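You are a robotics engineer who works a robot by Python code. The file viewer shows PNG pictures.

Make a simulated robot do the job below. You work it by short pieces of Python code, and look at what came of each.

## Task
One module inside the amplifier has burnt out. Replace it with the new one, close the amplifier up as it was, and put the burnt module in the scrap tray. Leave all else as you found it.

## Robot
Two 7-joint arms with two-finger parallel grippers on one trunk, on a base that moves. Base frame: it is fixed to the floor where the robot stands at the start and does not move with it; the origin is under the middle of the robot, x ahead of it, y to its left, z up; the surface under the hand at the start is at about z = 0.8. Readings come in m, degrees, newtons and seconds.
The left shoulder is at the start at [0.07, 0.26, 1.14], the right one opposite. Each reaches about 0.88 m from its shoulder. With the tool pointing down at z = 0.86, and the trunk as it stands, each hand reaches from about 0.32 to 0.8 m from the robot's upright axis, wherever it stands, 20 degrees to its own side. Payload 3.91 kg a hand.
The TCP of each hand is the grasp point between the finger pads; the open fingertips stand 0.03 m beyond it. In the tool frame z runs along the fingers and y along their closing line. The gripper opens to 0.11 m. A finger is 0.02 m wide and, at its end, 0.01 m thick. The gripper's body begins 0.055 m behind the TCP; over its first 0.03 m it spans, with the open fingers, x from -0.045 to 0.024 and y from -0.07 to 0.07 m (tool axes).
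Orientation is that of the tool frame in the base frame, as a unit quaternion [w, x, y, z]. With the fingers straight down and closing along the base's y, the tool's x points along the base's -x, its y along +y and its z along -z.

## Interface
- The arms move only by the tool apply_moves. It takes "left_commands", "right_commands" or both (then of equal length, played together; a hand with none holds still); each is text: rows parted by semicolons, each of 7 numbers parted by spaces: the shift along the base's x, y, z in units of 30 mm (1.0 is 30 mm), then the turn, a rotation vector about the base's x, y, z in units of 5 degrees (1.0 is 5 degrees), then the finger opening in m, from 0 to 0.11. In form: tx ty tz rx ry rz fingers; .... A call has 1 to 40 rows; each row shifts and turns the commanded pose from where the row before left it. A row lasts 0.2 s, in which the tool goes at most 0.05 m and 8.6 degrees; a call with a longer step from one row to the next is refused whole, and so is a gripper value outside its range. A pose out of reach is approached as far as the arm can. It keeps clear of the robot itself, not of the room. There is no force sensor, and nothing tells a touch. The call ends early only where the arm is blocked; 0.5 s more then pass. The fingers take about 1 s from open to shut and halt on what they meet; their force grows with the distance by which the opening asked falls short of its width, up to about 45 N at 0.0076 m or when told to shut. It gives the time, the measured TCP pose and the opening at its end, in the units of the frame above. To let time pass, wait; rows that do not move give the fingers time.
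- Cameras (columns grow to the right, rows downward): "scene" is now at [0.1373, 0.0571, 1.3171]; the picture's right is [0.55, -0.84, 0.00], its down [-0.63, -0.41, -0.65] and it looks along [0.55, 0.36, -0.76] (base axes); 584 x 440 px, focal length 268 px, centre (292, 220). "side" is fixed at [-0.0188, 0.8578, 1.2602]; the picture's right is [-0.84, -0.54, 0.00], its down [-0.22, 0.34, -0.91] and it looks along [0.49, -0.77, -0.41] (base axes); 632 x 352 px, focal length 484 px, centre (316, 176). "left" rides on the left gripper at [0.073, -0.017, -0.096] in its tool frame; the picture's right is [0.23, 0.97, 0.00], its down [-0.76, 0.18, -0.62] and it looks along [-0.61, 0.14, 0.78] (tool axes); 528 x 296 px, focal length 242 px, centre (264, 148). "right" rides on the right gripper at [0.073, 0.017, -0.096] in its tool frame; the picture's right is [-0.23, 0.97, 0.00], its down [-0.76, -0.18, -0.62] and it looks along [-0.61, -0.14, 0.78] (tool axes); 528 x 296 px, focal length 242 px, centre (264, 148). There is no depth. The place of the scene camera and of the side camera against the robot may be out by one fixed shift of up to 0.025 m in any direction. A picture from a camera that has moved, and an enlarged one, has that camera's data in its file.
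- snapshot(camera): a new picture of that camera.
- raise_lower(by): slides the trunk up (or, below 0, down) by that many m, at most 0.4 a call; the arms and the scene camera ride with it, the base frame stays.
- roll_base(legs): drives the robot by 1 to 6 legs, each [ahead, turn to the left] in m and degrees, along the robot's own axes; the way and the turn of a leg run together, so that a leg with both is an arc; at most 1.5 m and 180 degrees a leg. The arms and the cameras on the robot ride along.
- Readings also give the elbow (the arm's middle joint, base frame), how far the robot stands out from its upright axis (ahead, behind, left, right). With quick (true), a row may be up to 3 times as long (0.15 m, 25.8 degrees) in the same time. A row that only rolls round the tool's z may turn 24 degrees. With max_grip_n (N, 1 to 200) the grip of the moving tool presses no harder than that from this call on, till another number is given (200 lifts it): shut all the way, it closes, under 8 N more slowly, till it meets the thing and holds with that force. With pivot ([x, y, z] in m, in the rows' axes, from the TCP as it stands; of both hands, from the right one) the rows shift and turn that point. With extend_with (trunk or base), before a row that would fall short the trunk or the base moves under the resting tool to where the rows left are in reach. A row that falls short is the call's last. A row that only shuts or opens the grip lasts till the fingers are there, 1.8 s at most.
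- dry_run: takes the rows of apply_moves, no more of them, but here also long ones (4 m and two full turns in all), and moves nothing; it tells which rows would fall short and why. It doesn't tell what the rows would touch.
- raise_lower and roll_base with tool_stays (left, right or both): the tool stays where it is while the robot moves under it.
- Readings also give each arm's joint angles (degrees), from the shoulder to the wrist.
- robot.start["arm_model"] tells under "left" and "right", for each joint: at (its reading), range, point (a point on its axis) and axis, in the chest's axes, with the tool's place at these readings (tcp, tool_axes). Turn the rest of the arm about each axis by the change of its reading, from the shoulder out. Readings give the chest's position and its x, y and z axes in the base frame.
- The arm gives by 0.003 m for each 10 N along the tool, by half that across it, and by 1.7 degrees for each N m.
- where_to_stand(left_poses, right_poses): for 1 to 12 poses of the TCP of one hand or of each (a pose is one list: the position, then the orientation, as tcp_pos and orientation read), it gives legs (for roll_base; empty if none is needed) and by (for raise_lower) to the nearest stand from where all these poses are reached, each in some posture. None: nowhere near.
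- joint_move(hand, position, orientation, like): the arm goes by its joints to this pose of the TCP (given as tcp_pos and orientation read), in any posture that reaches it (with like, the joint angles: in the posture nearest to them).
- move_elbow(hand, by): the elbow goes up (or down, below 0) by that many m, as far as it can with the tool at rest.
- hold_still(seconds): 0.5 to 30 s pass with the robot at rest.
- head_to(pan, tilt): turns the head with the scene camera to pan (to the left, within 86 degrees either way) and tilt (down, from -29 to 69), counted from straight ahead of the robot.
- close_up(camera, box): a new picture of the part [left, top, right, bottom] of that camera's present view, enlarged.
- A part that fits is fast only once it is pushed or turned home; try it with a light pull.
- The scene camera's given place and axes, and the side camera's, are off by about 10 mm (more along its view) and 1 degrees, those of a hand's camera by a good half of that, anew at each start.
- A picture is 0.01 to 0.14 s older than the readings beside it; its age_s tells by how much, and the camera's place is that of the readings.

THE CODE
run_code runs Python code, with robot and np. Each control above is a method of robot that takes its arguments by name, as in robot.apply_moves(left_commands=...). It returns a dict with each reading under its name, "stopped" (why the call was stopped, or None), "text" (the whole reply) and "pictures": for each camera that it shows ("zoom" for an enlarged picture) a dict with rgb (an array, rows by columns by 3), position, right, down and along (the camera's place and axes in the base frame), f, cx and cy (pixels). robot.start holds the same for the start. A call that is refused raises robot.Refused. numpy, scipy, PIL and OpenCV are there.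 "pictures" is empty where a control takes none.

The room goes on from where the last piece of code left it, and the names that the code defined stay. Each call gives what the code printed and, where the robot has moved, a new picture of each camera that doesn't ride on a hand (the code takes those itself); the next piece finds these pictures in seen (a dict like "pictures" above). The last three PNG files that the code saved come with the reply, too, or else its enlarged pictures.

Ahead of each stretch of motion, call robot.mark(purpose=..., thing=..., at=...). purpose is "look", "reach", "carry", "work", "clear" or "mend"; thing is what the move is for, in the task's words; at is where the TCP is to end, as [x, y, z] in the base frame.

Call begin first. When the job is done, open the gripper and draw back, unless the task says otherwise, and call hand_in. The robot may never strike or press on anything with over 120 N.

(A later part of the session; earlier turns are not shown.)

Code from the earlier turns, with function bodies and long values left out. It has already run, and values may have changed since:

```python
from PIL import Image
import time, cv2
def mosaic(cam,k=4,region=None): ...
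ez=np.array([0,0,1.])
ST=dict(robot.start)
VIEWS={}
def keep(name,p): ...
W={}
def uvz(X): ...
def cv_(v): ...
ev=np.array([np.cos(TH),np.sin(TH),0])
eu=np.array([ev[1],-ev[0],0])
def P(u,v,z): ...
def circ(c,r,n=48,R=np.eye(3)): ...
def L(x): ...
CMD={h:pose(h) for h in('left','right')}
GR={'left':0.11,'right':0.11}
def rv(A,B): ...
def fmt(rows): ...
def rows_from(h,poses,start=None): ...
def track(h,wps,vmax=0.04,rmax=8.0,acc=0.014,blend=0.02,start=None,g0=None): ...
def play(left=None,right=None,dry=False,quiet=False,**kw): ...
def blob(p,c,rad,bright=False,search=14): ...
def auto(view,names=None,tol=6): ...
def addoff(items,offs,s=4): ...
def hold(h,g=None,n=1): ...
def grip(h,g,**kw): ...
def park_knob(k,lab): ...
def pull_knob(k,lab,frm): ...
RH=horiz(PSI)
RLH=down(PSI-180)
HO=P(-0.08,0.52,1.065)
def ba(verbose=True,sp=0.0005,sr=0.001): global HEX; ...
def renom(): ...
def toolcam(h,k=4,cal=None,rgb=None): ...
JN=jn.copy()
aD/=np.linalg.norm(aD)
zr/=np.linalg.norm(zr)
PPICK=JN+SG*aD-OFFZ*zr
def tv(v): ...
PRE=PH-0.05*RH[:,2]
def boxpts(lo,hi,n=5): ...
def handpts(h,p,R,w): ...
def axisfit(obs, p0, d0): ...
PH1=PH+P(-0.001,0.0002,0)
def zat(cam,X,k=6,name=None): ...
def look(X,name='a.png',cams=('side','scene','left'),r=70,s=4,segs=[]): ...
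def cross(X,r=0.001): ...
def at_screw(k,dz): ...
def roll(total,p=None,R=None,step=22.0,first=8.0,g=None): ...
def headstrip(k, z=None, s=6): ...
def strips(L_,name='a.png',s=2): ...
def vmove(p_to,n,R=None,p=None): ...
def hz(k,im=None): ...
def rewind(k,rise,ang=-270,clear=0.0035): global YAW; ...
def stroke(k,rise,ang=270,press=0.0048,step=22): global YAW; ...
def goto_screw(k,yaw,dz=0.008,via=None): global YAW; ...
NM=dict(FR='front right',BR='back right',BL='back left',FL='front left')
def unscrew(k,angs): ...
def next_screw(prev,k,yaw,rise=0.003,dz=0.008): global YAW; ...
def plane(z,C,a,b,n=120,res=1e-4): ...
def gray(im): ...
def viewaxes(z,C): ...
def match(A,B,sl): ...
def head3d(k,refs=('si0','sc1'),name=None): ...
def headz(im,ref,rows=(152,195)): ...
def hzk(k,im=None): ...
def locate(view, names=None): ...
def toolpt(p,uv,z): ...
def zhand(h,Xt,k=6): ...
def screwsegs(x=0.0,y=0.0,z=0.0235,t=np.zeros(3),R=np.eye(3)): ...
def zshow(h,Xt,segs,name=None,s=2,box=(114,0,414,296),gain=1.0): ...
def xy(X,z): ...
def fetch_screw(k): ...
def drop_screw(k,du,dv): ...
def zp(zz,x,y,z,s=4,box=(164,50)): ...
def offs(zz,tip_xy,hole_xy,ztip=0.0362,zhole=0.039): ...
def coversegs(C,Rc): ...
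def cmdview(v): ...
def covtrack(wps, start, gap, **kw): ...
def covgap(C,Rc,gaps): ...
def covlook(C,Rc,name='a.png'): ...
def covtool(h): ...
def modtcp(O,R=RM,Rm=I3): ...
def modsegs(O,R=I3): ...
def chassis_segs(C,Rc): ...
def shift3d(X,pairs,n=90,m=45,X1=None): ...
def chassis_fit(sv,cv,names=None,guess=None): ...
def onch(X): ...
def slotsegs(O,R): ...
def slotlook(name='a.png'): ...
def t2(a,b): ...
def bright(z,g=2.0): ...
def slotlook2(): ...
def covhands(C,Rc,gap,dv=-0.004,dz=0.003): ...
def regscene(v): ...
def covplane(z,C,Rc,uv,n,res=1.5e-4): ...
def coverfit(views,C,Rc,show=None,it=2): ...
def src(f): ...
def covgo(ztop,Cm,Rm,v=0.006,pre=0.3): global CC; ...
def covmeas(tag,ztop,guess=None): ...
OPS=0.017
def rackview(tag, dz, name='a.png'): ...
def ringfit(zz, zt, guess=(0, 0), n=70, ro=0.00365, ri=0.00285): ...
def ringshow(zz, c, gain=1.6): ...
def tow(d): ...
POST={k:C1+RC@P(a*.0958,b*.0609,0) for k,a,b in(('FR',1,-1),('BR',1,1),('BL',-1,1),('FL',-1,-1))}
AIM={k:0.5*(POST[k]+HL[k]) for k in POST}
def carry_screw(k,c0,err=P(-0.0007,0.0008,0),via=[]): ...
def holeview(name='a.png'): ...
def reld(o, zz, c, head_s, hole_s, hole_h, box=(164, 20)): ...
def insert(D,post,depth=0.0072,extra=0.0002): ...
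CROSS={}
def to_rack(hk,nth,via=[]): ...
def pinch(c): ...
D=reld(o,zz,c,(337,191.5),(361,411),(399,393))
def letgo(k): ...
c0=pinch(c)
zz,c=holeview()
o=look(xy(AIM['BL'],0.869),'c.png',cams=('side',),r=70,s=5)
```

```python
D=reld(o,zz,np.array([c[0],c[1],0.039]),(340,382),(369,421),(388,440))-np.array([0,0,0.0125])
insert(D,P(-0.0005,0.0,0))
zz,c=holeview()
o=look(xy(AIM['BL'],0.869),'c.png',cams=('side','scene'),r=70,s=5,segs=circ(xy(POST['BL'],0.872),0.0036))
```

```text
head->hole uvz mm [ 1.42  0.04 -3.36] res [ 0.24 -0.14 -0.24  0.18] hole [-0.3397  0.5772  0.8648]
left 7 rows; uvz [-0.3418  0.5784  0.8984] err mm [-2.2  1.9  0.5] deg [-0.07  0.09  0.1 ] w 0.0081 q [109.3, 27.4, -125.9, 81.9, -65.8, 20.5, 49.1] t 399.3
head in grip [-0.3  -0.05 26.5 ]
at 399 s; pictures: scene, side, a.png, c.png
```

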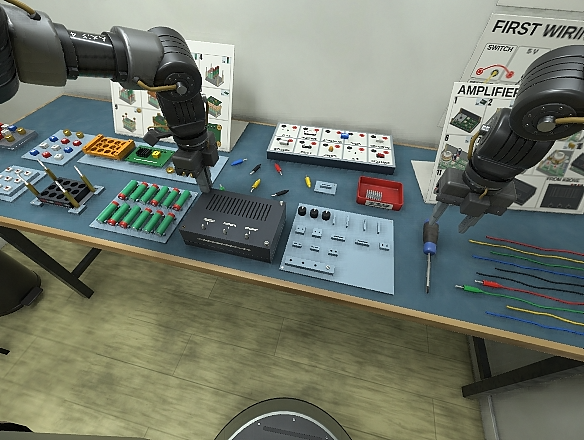

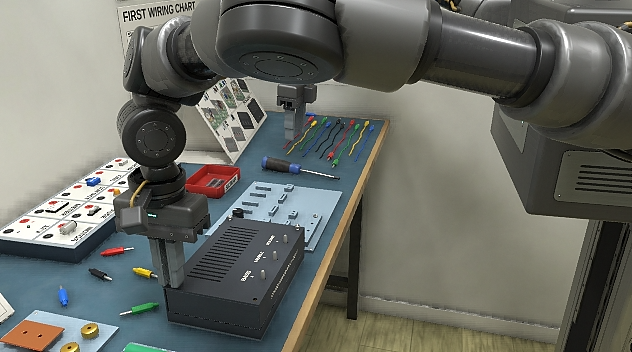

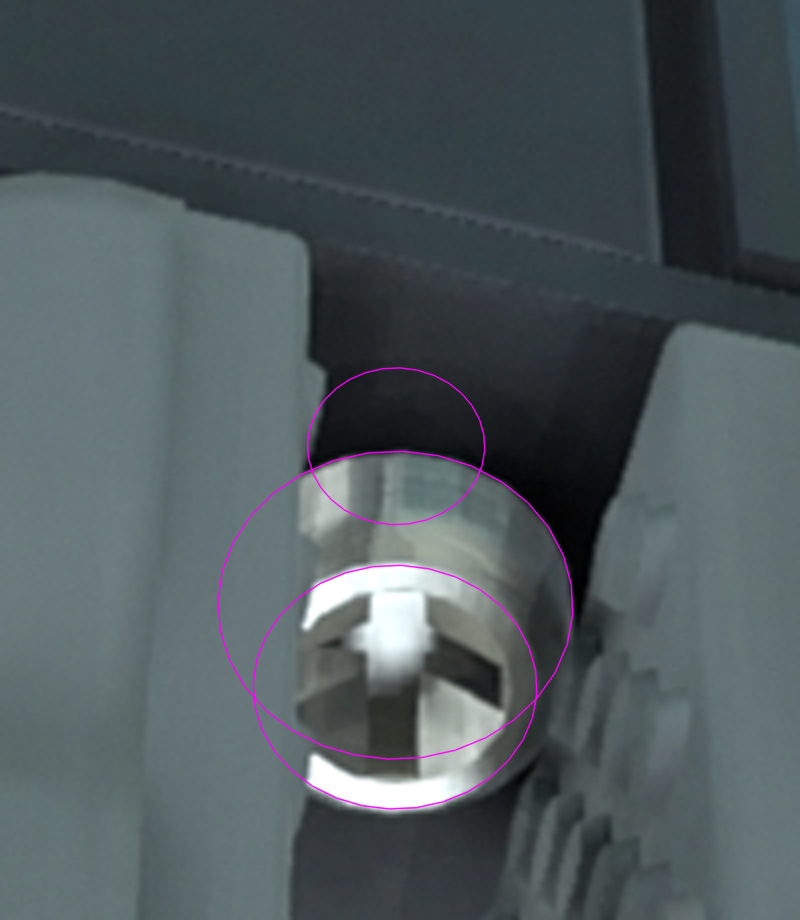

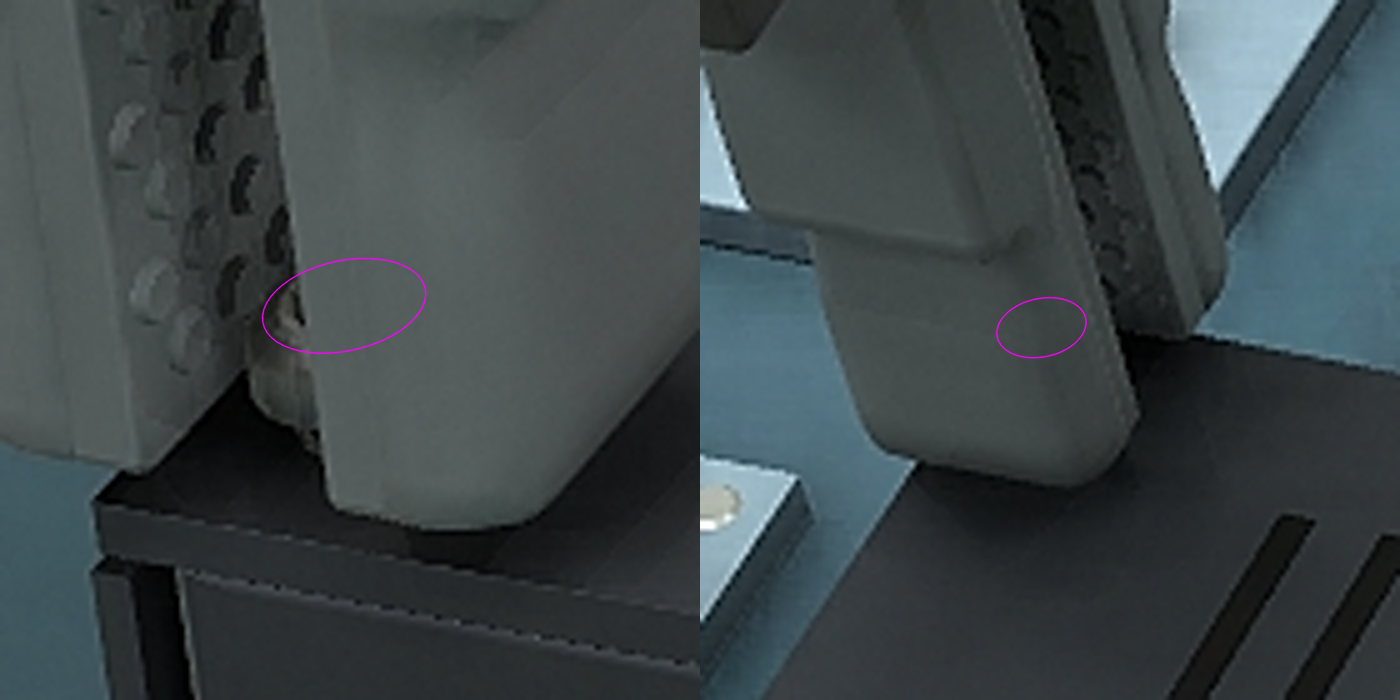

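```python
letgo('BL')
def to_rack(hk,nth,via=[]):
    p0=CMD['left'][0]; G=xy(W[hk]+P(0.0012,0.0,0),0.8457)
    robot.mark(purpose='reach',thing=nth+' cover screw in the rack',at=L(G))
    w=[dict(p=xy(p0,0.910),v=0.008),dict(p=xy(p0,0.928),v=0.02)]+[dict(p=x) for x in via]+[dict(p=xy(G,0.925)),dict(p=xy(G,0.858),v=0.03),dict(p=G,v=0.005)]
    play(left=track('left',w,vmax=0.04,acc=0.01,blend=0.008),max_grip_n=12)
    t,R,zz=rackview('Lq_'+hk,0.0); c,s_=ringfit(zz,0.0265); print('head in tool',c*1000,s_)
    look(xy(G,0.818),'c.png',cams=('side','scene'),r=90,s=4); return c
c=to_rack('h4','fourth')
```

```text
left 1 rows; uvz [-0.3416  0.5777  0.8961] err mm [-2.   1.2 -1.8] deg [-0.07  0.09  0.01] w 0.0171 q [109.2, 27.4, -125.9, 82.0, -65.7, 20.4, 49.1] t 399.9
[-1.3 -0.2 26.8]
left 18 rows; uvz [-0.0135  0.458   0.8454] err mm [-1.9 -1.5 -0.3] deg [-0.07  0.09  0.1 ] w 0.0171 q [101.0, -5.4, -112.2, 95.0, -66.0, 8.9, 95.8] t 403.8
Lq_h4 median shift [ 2.4716 10.2682] 6 of 7
true TCP - cmd mm [-1.78 -0.97  0.81] deg [-0.08  0.12  0.1 ]
head in tool [ 0.05  1.4  26.5 ] 21.24015998840332
at 404 s; pictures: scene, side, b.png, a.png, c.png
```

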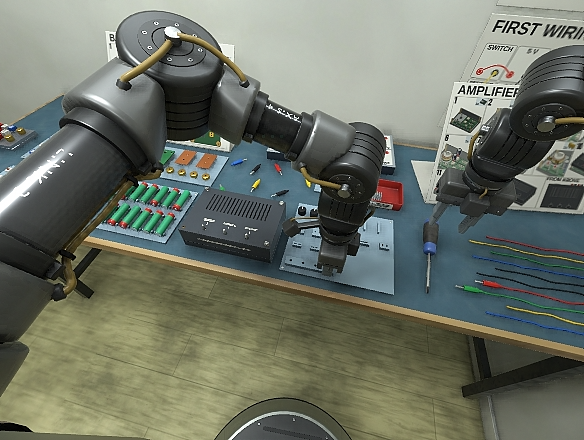

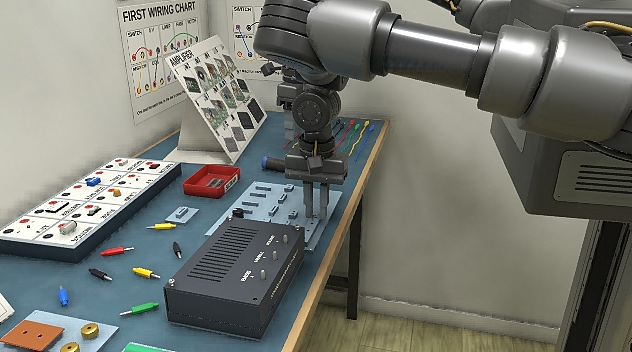

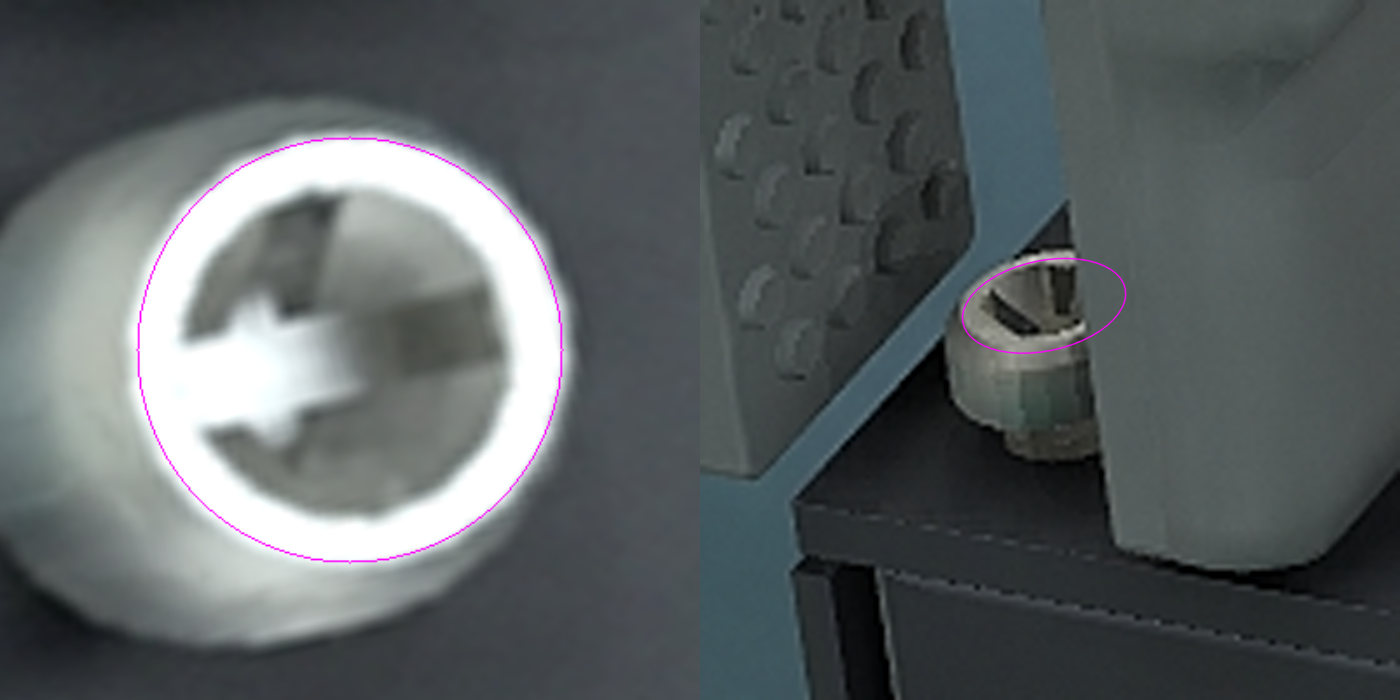

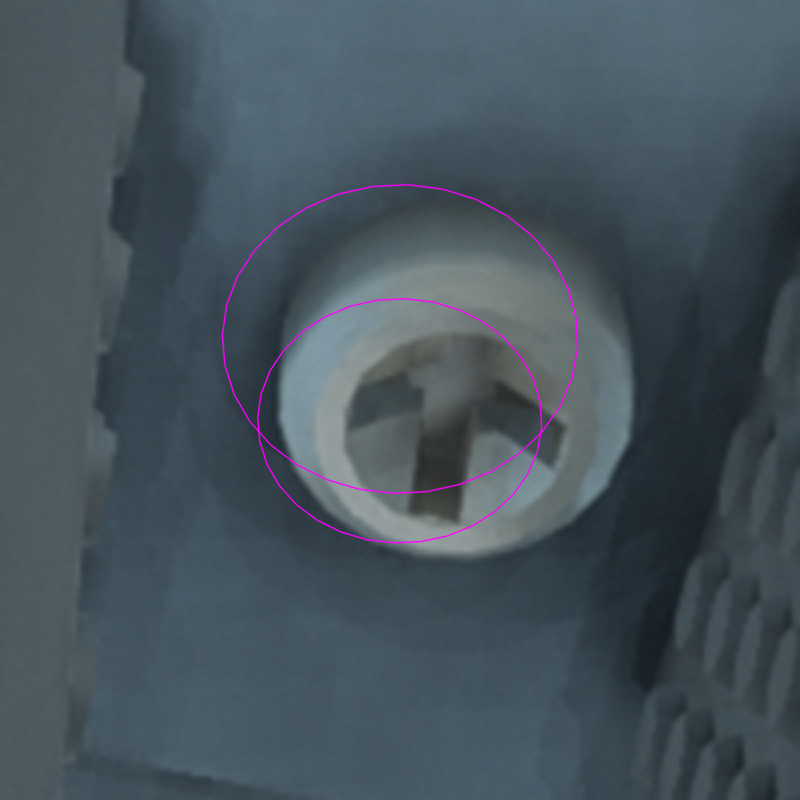

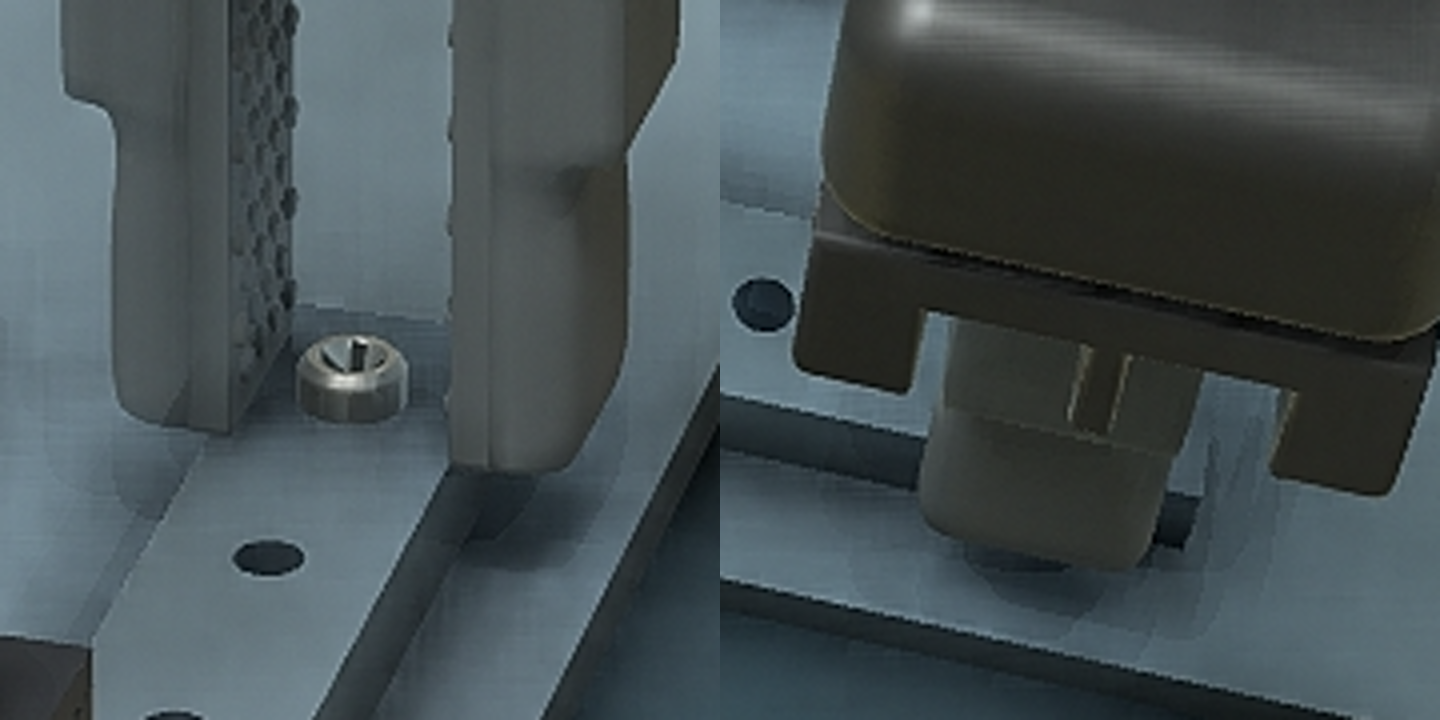

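```python
CROSS['BL']=12
c0=pinch(c)
carry_screw('FL',c0,err=P(-0.0009,0.0003,0))
zz,c=holeview()
o=look(xy(AIM['FL'],0.869),'c.png',cams=('side','scene'),r=70,s=5)
```

```text
left 2 rows; uvz [-0.0126  0.4597  0.8459] err mm [-1.1 -1.   0.2] deg [-0.07  0.09  0.01] w 0.0086 q [101.0, -5.5, -112.3, 94.6, -66.0, 9.1, 95.4] t 404.9
in grip [ 0.    0.15 26.5 ]
left 20 rows; uvz [-0.3404  0.4553  0.9054] err mm [-0.8  0.5 -1.4] deg [-0.16  0.02  0.01] w 0.0086 q [112.7, 41.7, -118.8, 114.7, -71.1, 9.8, 65.9] t 409.3
head in grip [ 0.2   0.05 26.5 ]
at 409 s; pictures: scene, side, a.png, c.png
```

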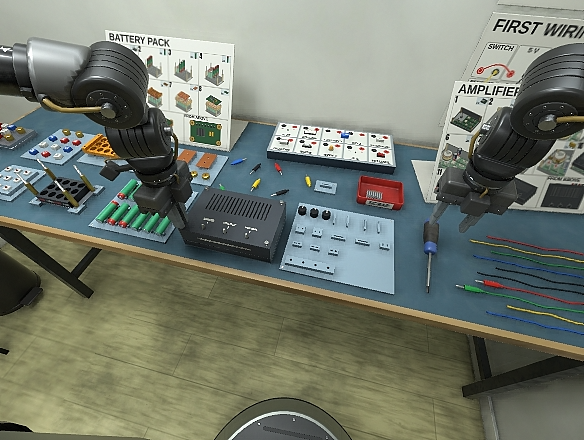

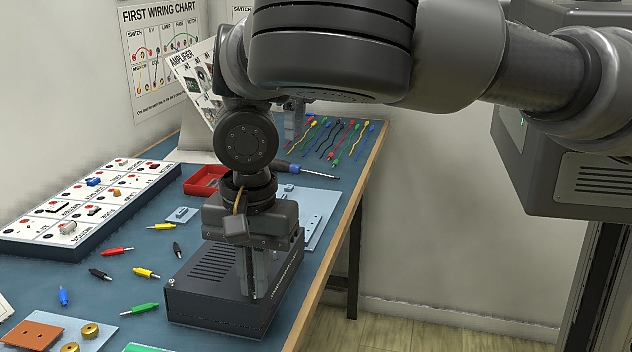

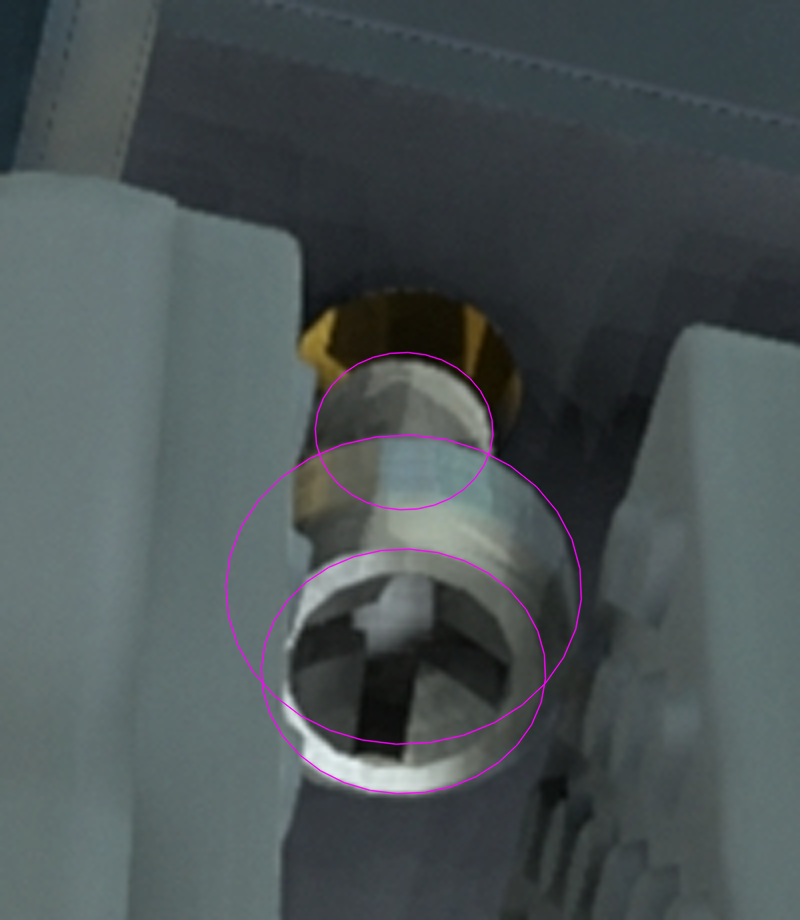

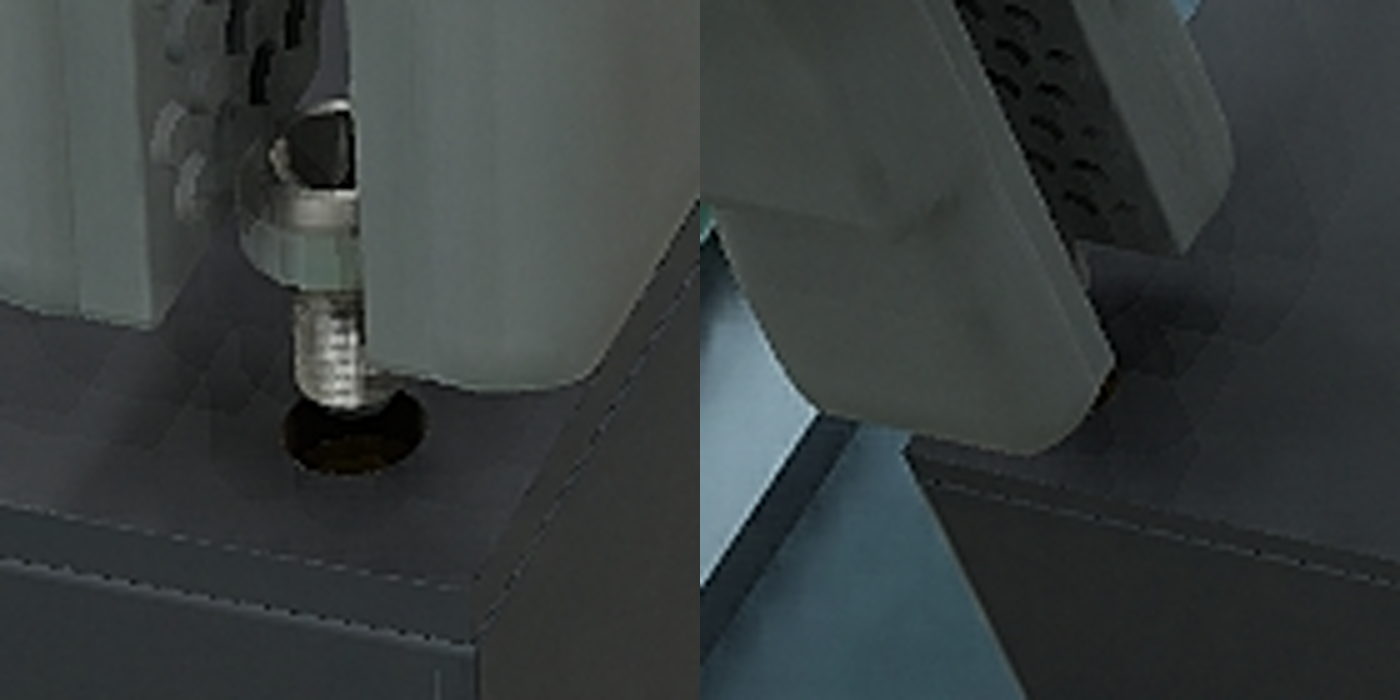

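```python
D=reld(o,zz,c,(339,150.5),(354,427),(407,390))
R_=CMD['left'][1]
hz=0.0265+0.0143; Xh=zp(zz,407,390,hz,box=(164,20)); D2=R_@(Xh-c); print('with known height',uvz(D2)*1000)
Dm=0.5*(D+D2) if abs(D[2]-D2[2])<0.0012 else D2
insert(Dm,P(-0.0001,-0.0001,0))
zz,c=holeview()
o=look(xy(AIM['FL'],0.869),'c.png',cams=('side',),r=70,s=5,segs=circ(xy(POST['FL'],0.872),0.0036))
```

```text
head->hole uvz mm [  0.04   0.08 -14.91] res [ 0.02 -0.01 -0.02  0.01] hole [-0.3402  0.4556  0.8648]
with known height [ -0.2928   0.021  -14.3   ]
left 6 rows; uvz [-0.3414  0.455   0.8985] err mm [-1.5  0.2 -0.7] deg [-0.07  0.09  0.01] w 0.0086 q [111.8, 41.8, -119.0, 114.6, -70.7, 8.8, 65.7] t 410.9
head in grip [ 0.1  0.  26.5]
at 411 s; pictures: scene, side, a.png, c.png
```

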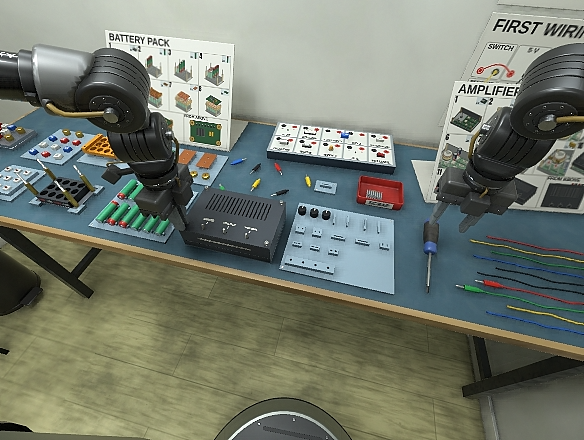

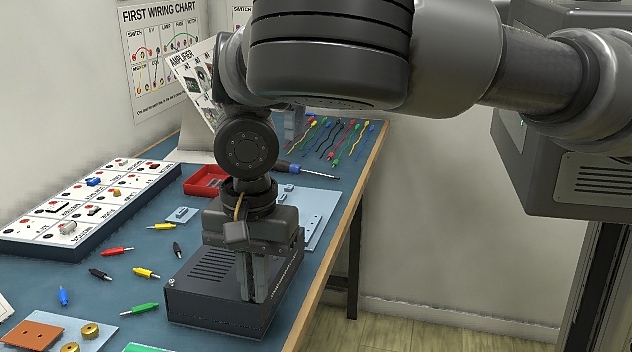

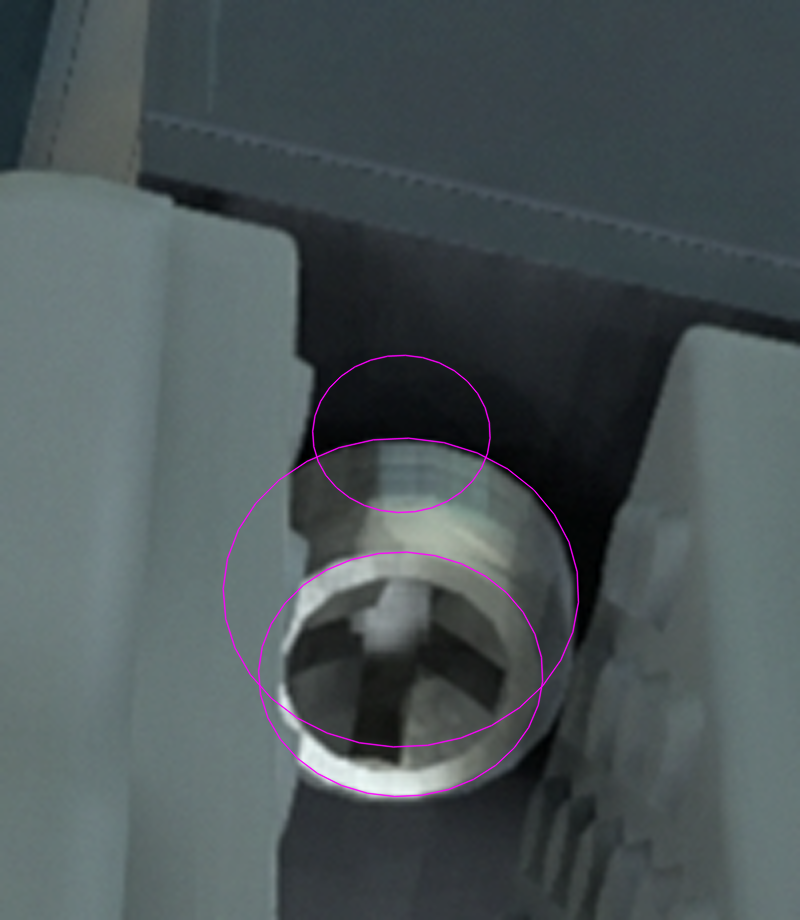

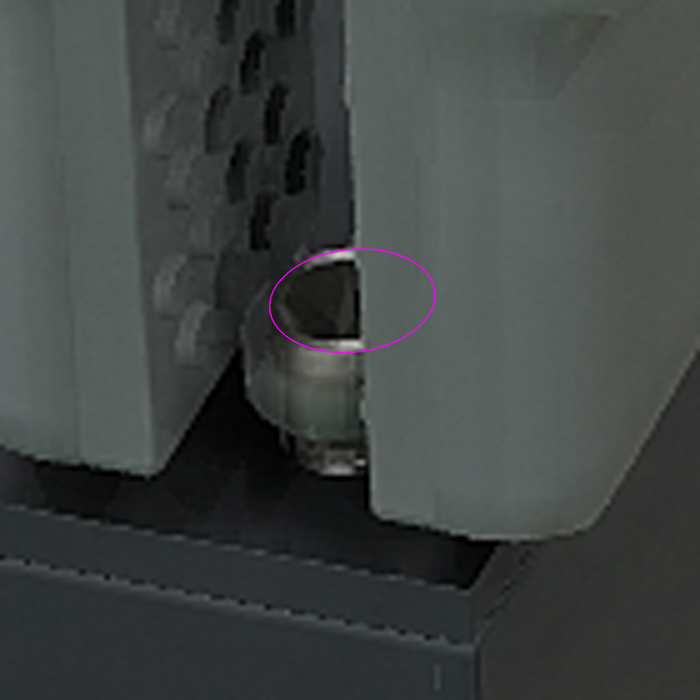

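```python
letgo('FL')
keep('sc_d',mosaic('scene',6,(390,200,480,300))); keep('R_d',mosaic('right',2))
for v in('sc1','sc2','sc5','R3','R4','R5','L3','L5','L6','L7','L8','R9','R10','L11'):
    s=VIEWS[v]['state']; print(v,VIEWS[v]['k'],'t',s['t'],'L',uvz(np.array(s['left_tcp_pos'])),s['left_grip_width'],'R',uvz(np.array(s['right_tcp_pos'])),s['right_grip_width'])
X=JN+np.array([0,0,0.0])
A=plane(cv_('sc1'),X,eu,ev,440,2.5e-4)[:,300:580]; B=plane(cv_('sc_d'),X,eu,ev,440,2.5e-4)[:,300:580]
Image.fromarray(np.hstack([A,B,(A//2+B//2)])).save('a.png')
Image.fromarray(VIEWS['R_d']['rgb']).save('c.png')
print(aD, uvz(aD))
```

```text
left 1 rows; uvz [-0.3415  0.4552  0.8983] err mm [-1.7  0.4 -0.9] deg [-0.07  0.09  0.01] w 0.0174 q [111.7, 41.8, -119.0, 114.5, -70.7, 8.8, 65.6] t 411.4
[-0.45 -0.15 26.8 ]
sc1 4 t 5.3 L [-0.5577  0.3045  1.1143] 0.11 R [0.0516 0.454  1.0271] 0.1101
sc2 4 t 10.3 L [-0.1976  0.462   1.0398] 0.11 R [0.052 0.454 1.027] 0.1101
sc5 4 t 50.7 L [-0.0798  0.5201  1.0659] 0.0589 R [-0.0153  0.4866  1.0132] 0.0265
R3 4 t 44.2 L [-0.0798  0.5201  1.0659] 0.0589 R [0.2113 0.5736 0.9101] 0.0539
R4 4 t 46.6 L [-0.08   0.52   1.066] 0.0589 R [0.2128 0.5771 0.8333] 0.0265
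R5 4 t 50.7 L [-0.0798  0.5201  1.0659] 0.0589 R [-0.0153  0.4866  1.0132] 0.0265
L3 4 t 44.2 L [-0.0798  0.5201  1.0659] 0.0589 R [0.2113 0.5736 0.9101] 0.0539
L5 4 t 50.7 L [-0.0798  0.5201  1.0659] 0.0589 R [-0.0153  0.4866  1.0132] 0.0265
L6 4 t 52.9 L [-0.0799  0.5199  1.0657] 0.0326 R [-0.0627  0.5094  1.0134] 0.0265
L7 4 t 55.2 L [-0.0809  0.5198  1.0652] 0.0326 R [0.0186 0.4698 1.0143] 0.0505
L8 4 t 246.6 L [-0.0798  0.521   1.0634] 0.0327 R [0.0184 0.4687 1.0133] 0.0505
R9 4 t 250.2 L [-0.08    0.5185  1.0647] 0.0558 R [-0.063   0.5096  1.0117] 0.0258
R10 4 t 257.1 L [-0.08    0.5183  1.0646] 0.0558 R [0.2137 0.5772 0.835 ] 0.0481
L11 4 t 260.5 L [-0.1516  0.4546  0.9087] 0.0217 R [0.1792 0.5414 0.9503] 0.0898
[-0.9773 -0.2025 -0.063 ] [-0.099  -0.9931 -0.063 ]
at 411 s; pictures: scene, side, b.png, a.png, c.png
```

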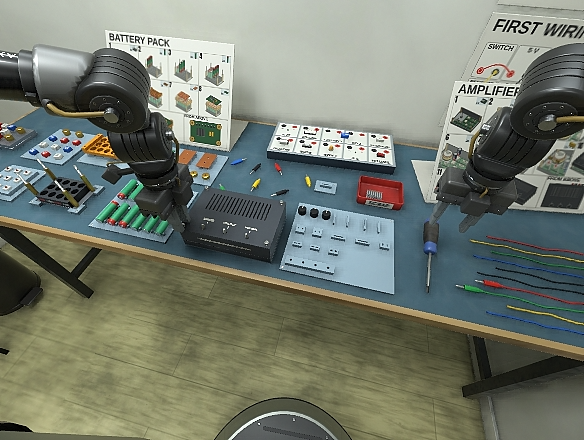

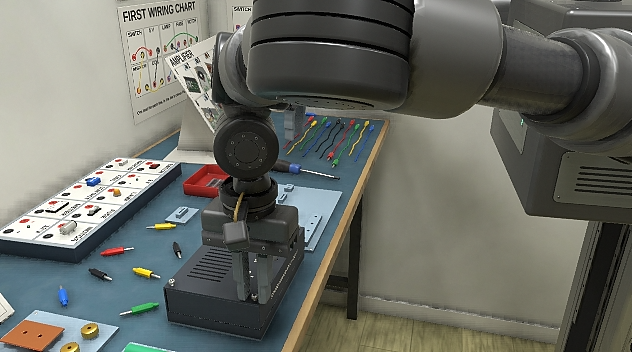

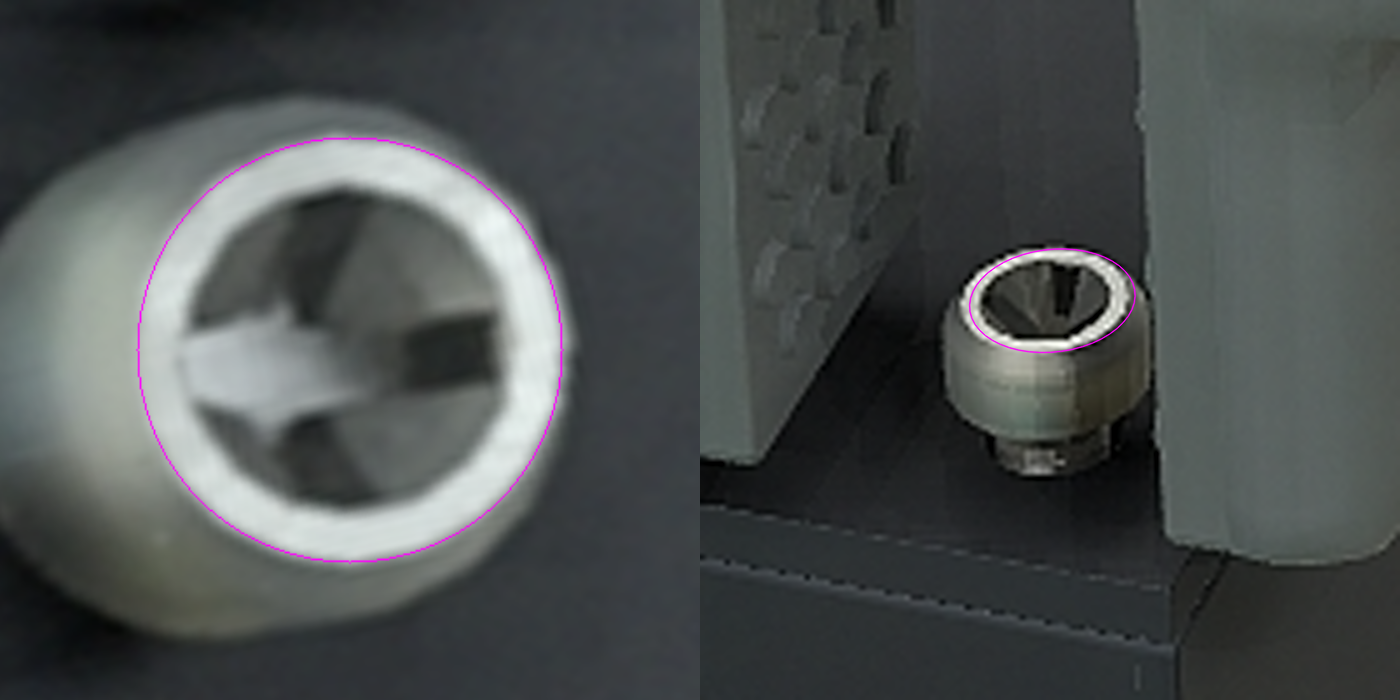

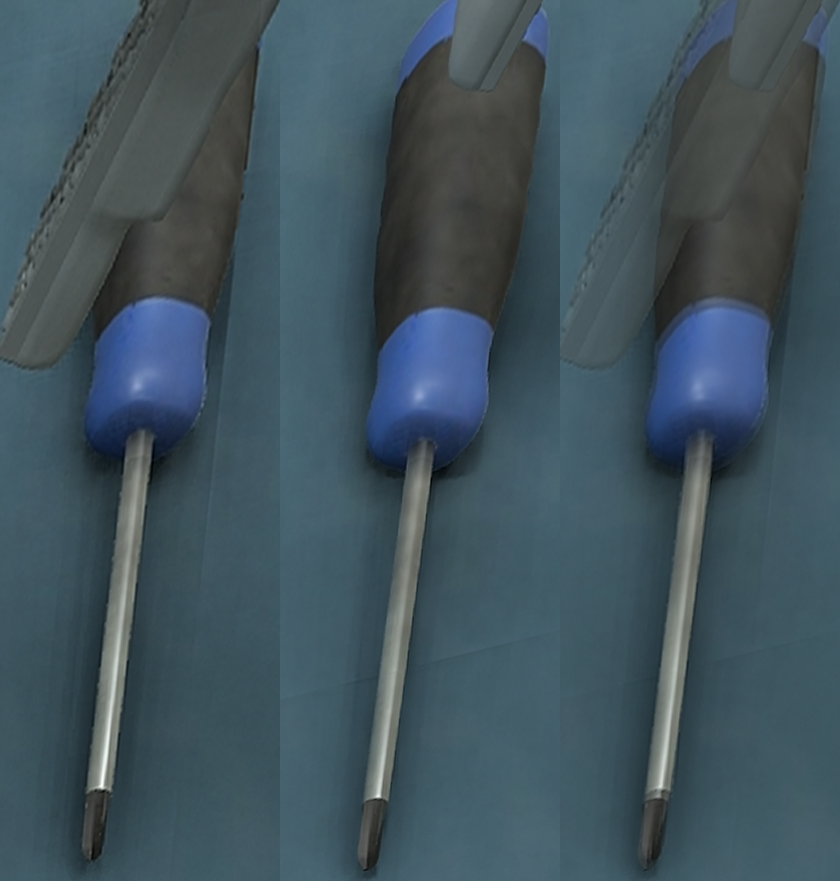

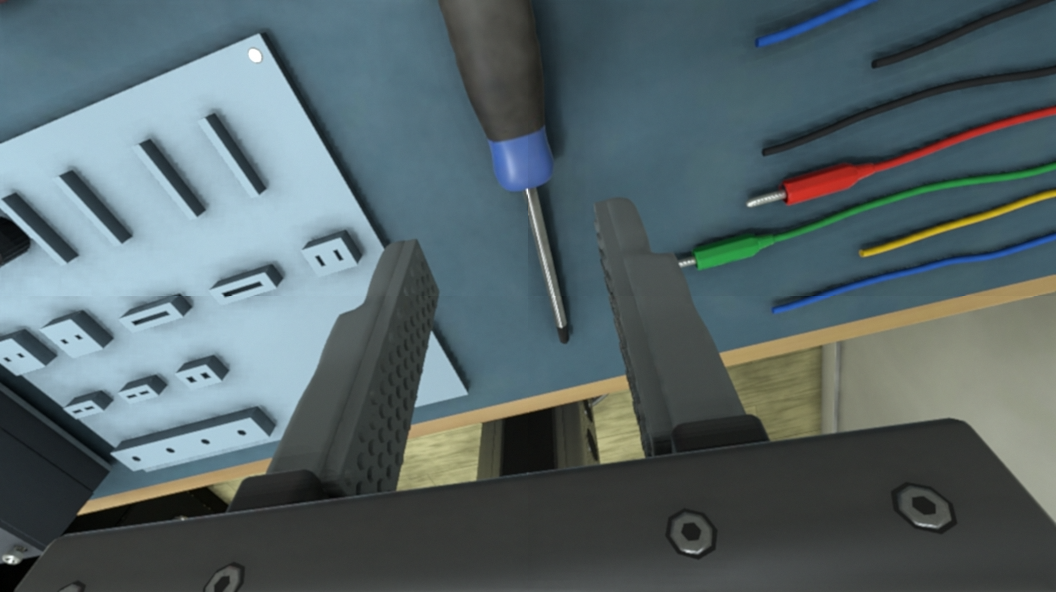

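```python
CROSS['FL']=4
PP2=PPICK+0.0023*aD+P(0.001,0,0.0004)
robot.mark(purpose='reach',thing='screwdriver',at=L(PP2))
p0=CMD['left'][0]
tl=track('left',[dict(p=xy(p0,0.912),v=0.008),dict(p=xy(p0,0.94),v=0.025,g=0.022),dict(p=HO+P(0.001,0,0),R=RLH,g=0.06)],vmax=0.04,acc=0.012,blend=0.012)
tr=track('right',[dict(p=PP2-0.07*zr,v=0.012),dict(p=PP2-0.012*zr,v=0.014),dict(p=PP2,v=0.005)],acc=0.005,blend=0.008)
tr=[(CMD['right'][0],CMD['right'][1],GR['right'])]*max(0,len(tl)-len(tr))+tr
play(left=tl,right=tr,max_grip_n=200)
keep('R_e',mosaic('right',2))
Image.fromarray(np.hstack([VIEWS['R_e']['rgb'],VIEWS['R10']['rgb'][::2,::2]])).save('c.png')
look(PP2-[0,0,0.02],'a.png',cams=('side','scene'),r=150,s=2)
```

```text
left 13 rows; uvz [-0.0794  0.5194  1.0653] err mm [-0.4 -0.6  0.3] deg [0.17 0.19 0.18] w 0.0604 q [127.4, 1.6, -114.3, 86.8, -69.4, 38.5, 52.5] t 414.7
right 13 rows; uvz [0.2134 0.5745 0.8323] err mm [-1.1 -0.1 -1.4] deg [-0.36  0.17 -0.22] w 0.048 q [104.5, 28.2, -125.9, 96.7, -59.2, 6.2, -12.6] t 414.7
at 415 s; pictures: scene, side, a.png
```

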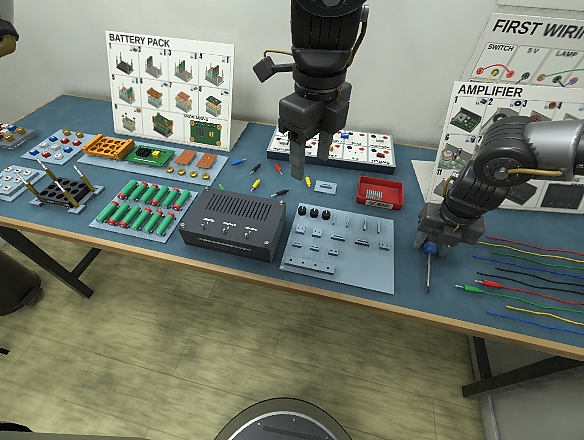

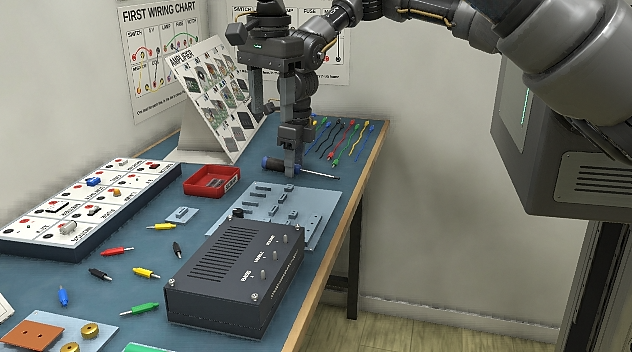

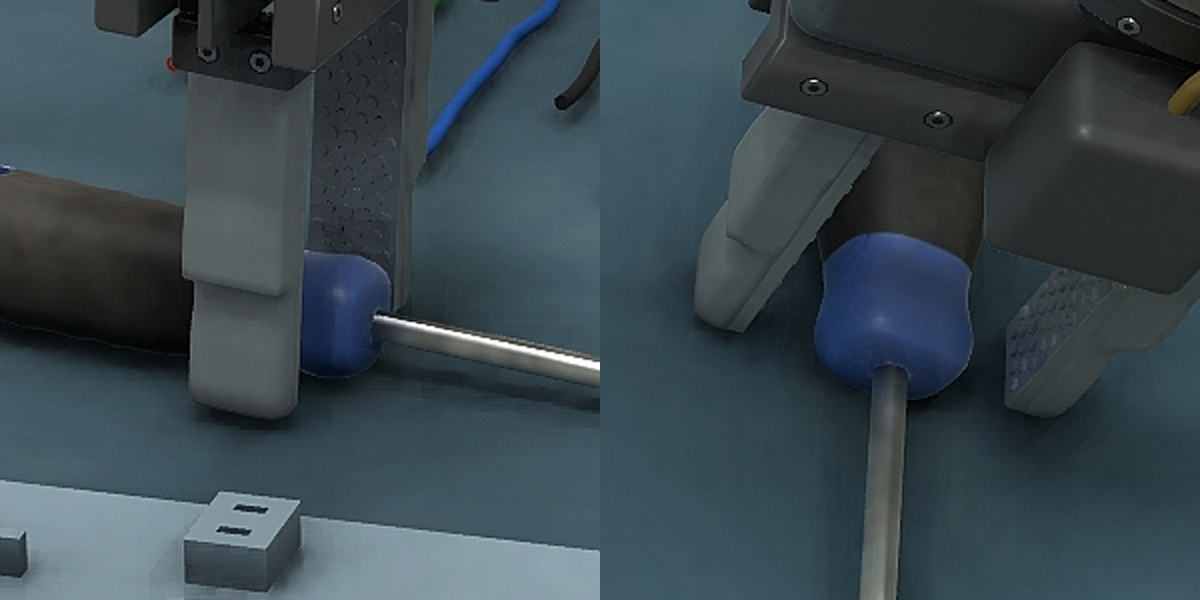

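```python
grip('right',0.0,max_grip_n=200)
assert 0.024<ST['right_grip_width']<0.029
tr=track('right',[dict(p=PP2+[0,0,0.06],v=0.02),dict(p=PRE+P(0.0012,0,0),R=RH)],rmax=7.5,vmax=0.035,acc=0.01)
play(right=tr,dry=True)
robot.mark(purpose='carry',thing='screwdriver to the left hand',at=L(PH1))
play(right=tr)
keep('R_f',mosaic('right',2)); keep('L_f',mosaic('left',2))
Image.fromarray(np.vstack([np.hstack([VIEWS['R_f']['rgb'],VIEWS['R5']['rgb'][::2,::2]]),np.hstack([VIEWS['L_f']['rgb'],VIEWS['L5']['rgb'][::2,::2]])])).save('c.png')
keep('si_g',mosaic('side',4,(158,0,474,264))); keep('sc_g',mosaic('scene',4,(292,0,438,220)))
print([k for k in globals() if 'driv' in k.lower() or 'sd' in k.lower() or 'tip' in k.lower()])
```

```text
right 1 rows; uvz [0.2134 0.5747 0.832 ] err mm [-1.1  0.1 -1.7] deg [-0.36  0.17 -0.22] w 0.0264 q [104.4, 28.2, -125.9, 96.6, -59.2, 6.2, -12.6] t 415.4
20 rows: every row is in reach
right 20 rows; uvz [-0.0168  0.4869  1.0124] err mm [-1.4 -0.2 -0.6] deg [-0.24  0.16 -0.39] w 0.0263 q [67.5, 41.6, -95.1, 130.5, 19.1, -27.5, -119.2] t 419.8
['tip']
at 420 s; pictures: scene, side
```

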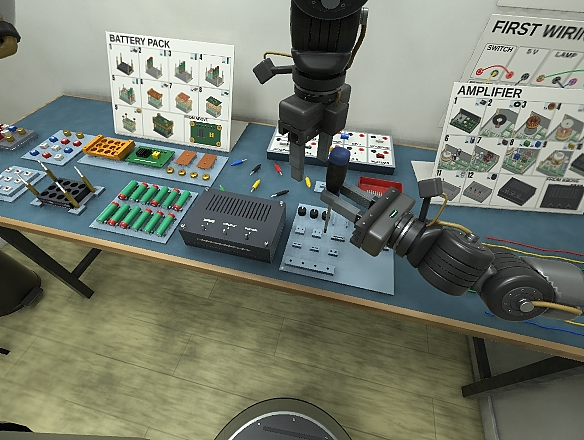

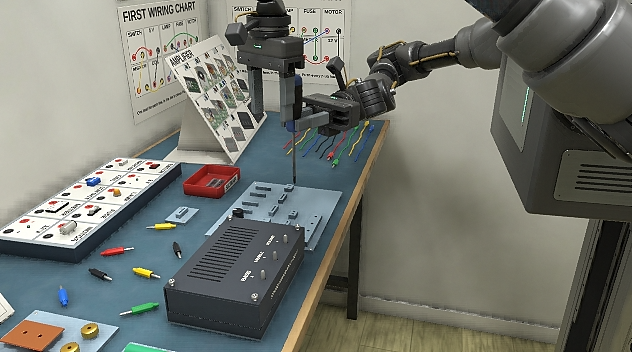

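```python
Image.fromarray(cv2.resize(np.vstack([np.hstack([VIEWS['R_f']['rgb'],VIEWS['R5']['rgb'][::2,::2]]),np.hstack([VIEWS['L_f']['rgb'],VIEWS['L5']['rgb'][::2,::2]])]),None,fx=0.75,fy=0.75,interpolation=cv2.INTER_AREA)).save('c.png')
AX=HO+(PRE-PH1)
T=[]
for v0,v1 in(('si5','si_g'),('sc5','sc_g')):
    for v in(v0,v1):
        z=cv_(v); X=xy(AX,0.99); d=X-z['position']; d[2]=0; d/=np.linalg.norm(d); rt=np.cross(d,ez)
        im=plane(bright(z,1.3),X,rt,ez,480,2.5e-4)[:,380:581]; im=np.ascontiguousarray(im); cv2.line(im,(100,0),(100,960),(255,0,255),1); T.append(im); print(v,uvz(rt))
Image.fromarray(np.hstack(T)).save('a.png')
```

```text
si5 [ 0.3033 -0.9529  0.    ]
si_g [ 0.3033 -0.9529  0.    ]
sc5 [0.9999 0.0113 0.    ]
sc_g [0.9999 0.0112 0.    ]
at 420 s; pictures: c.png, a.png
```

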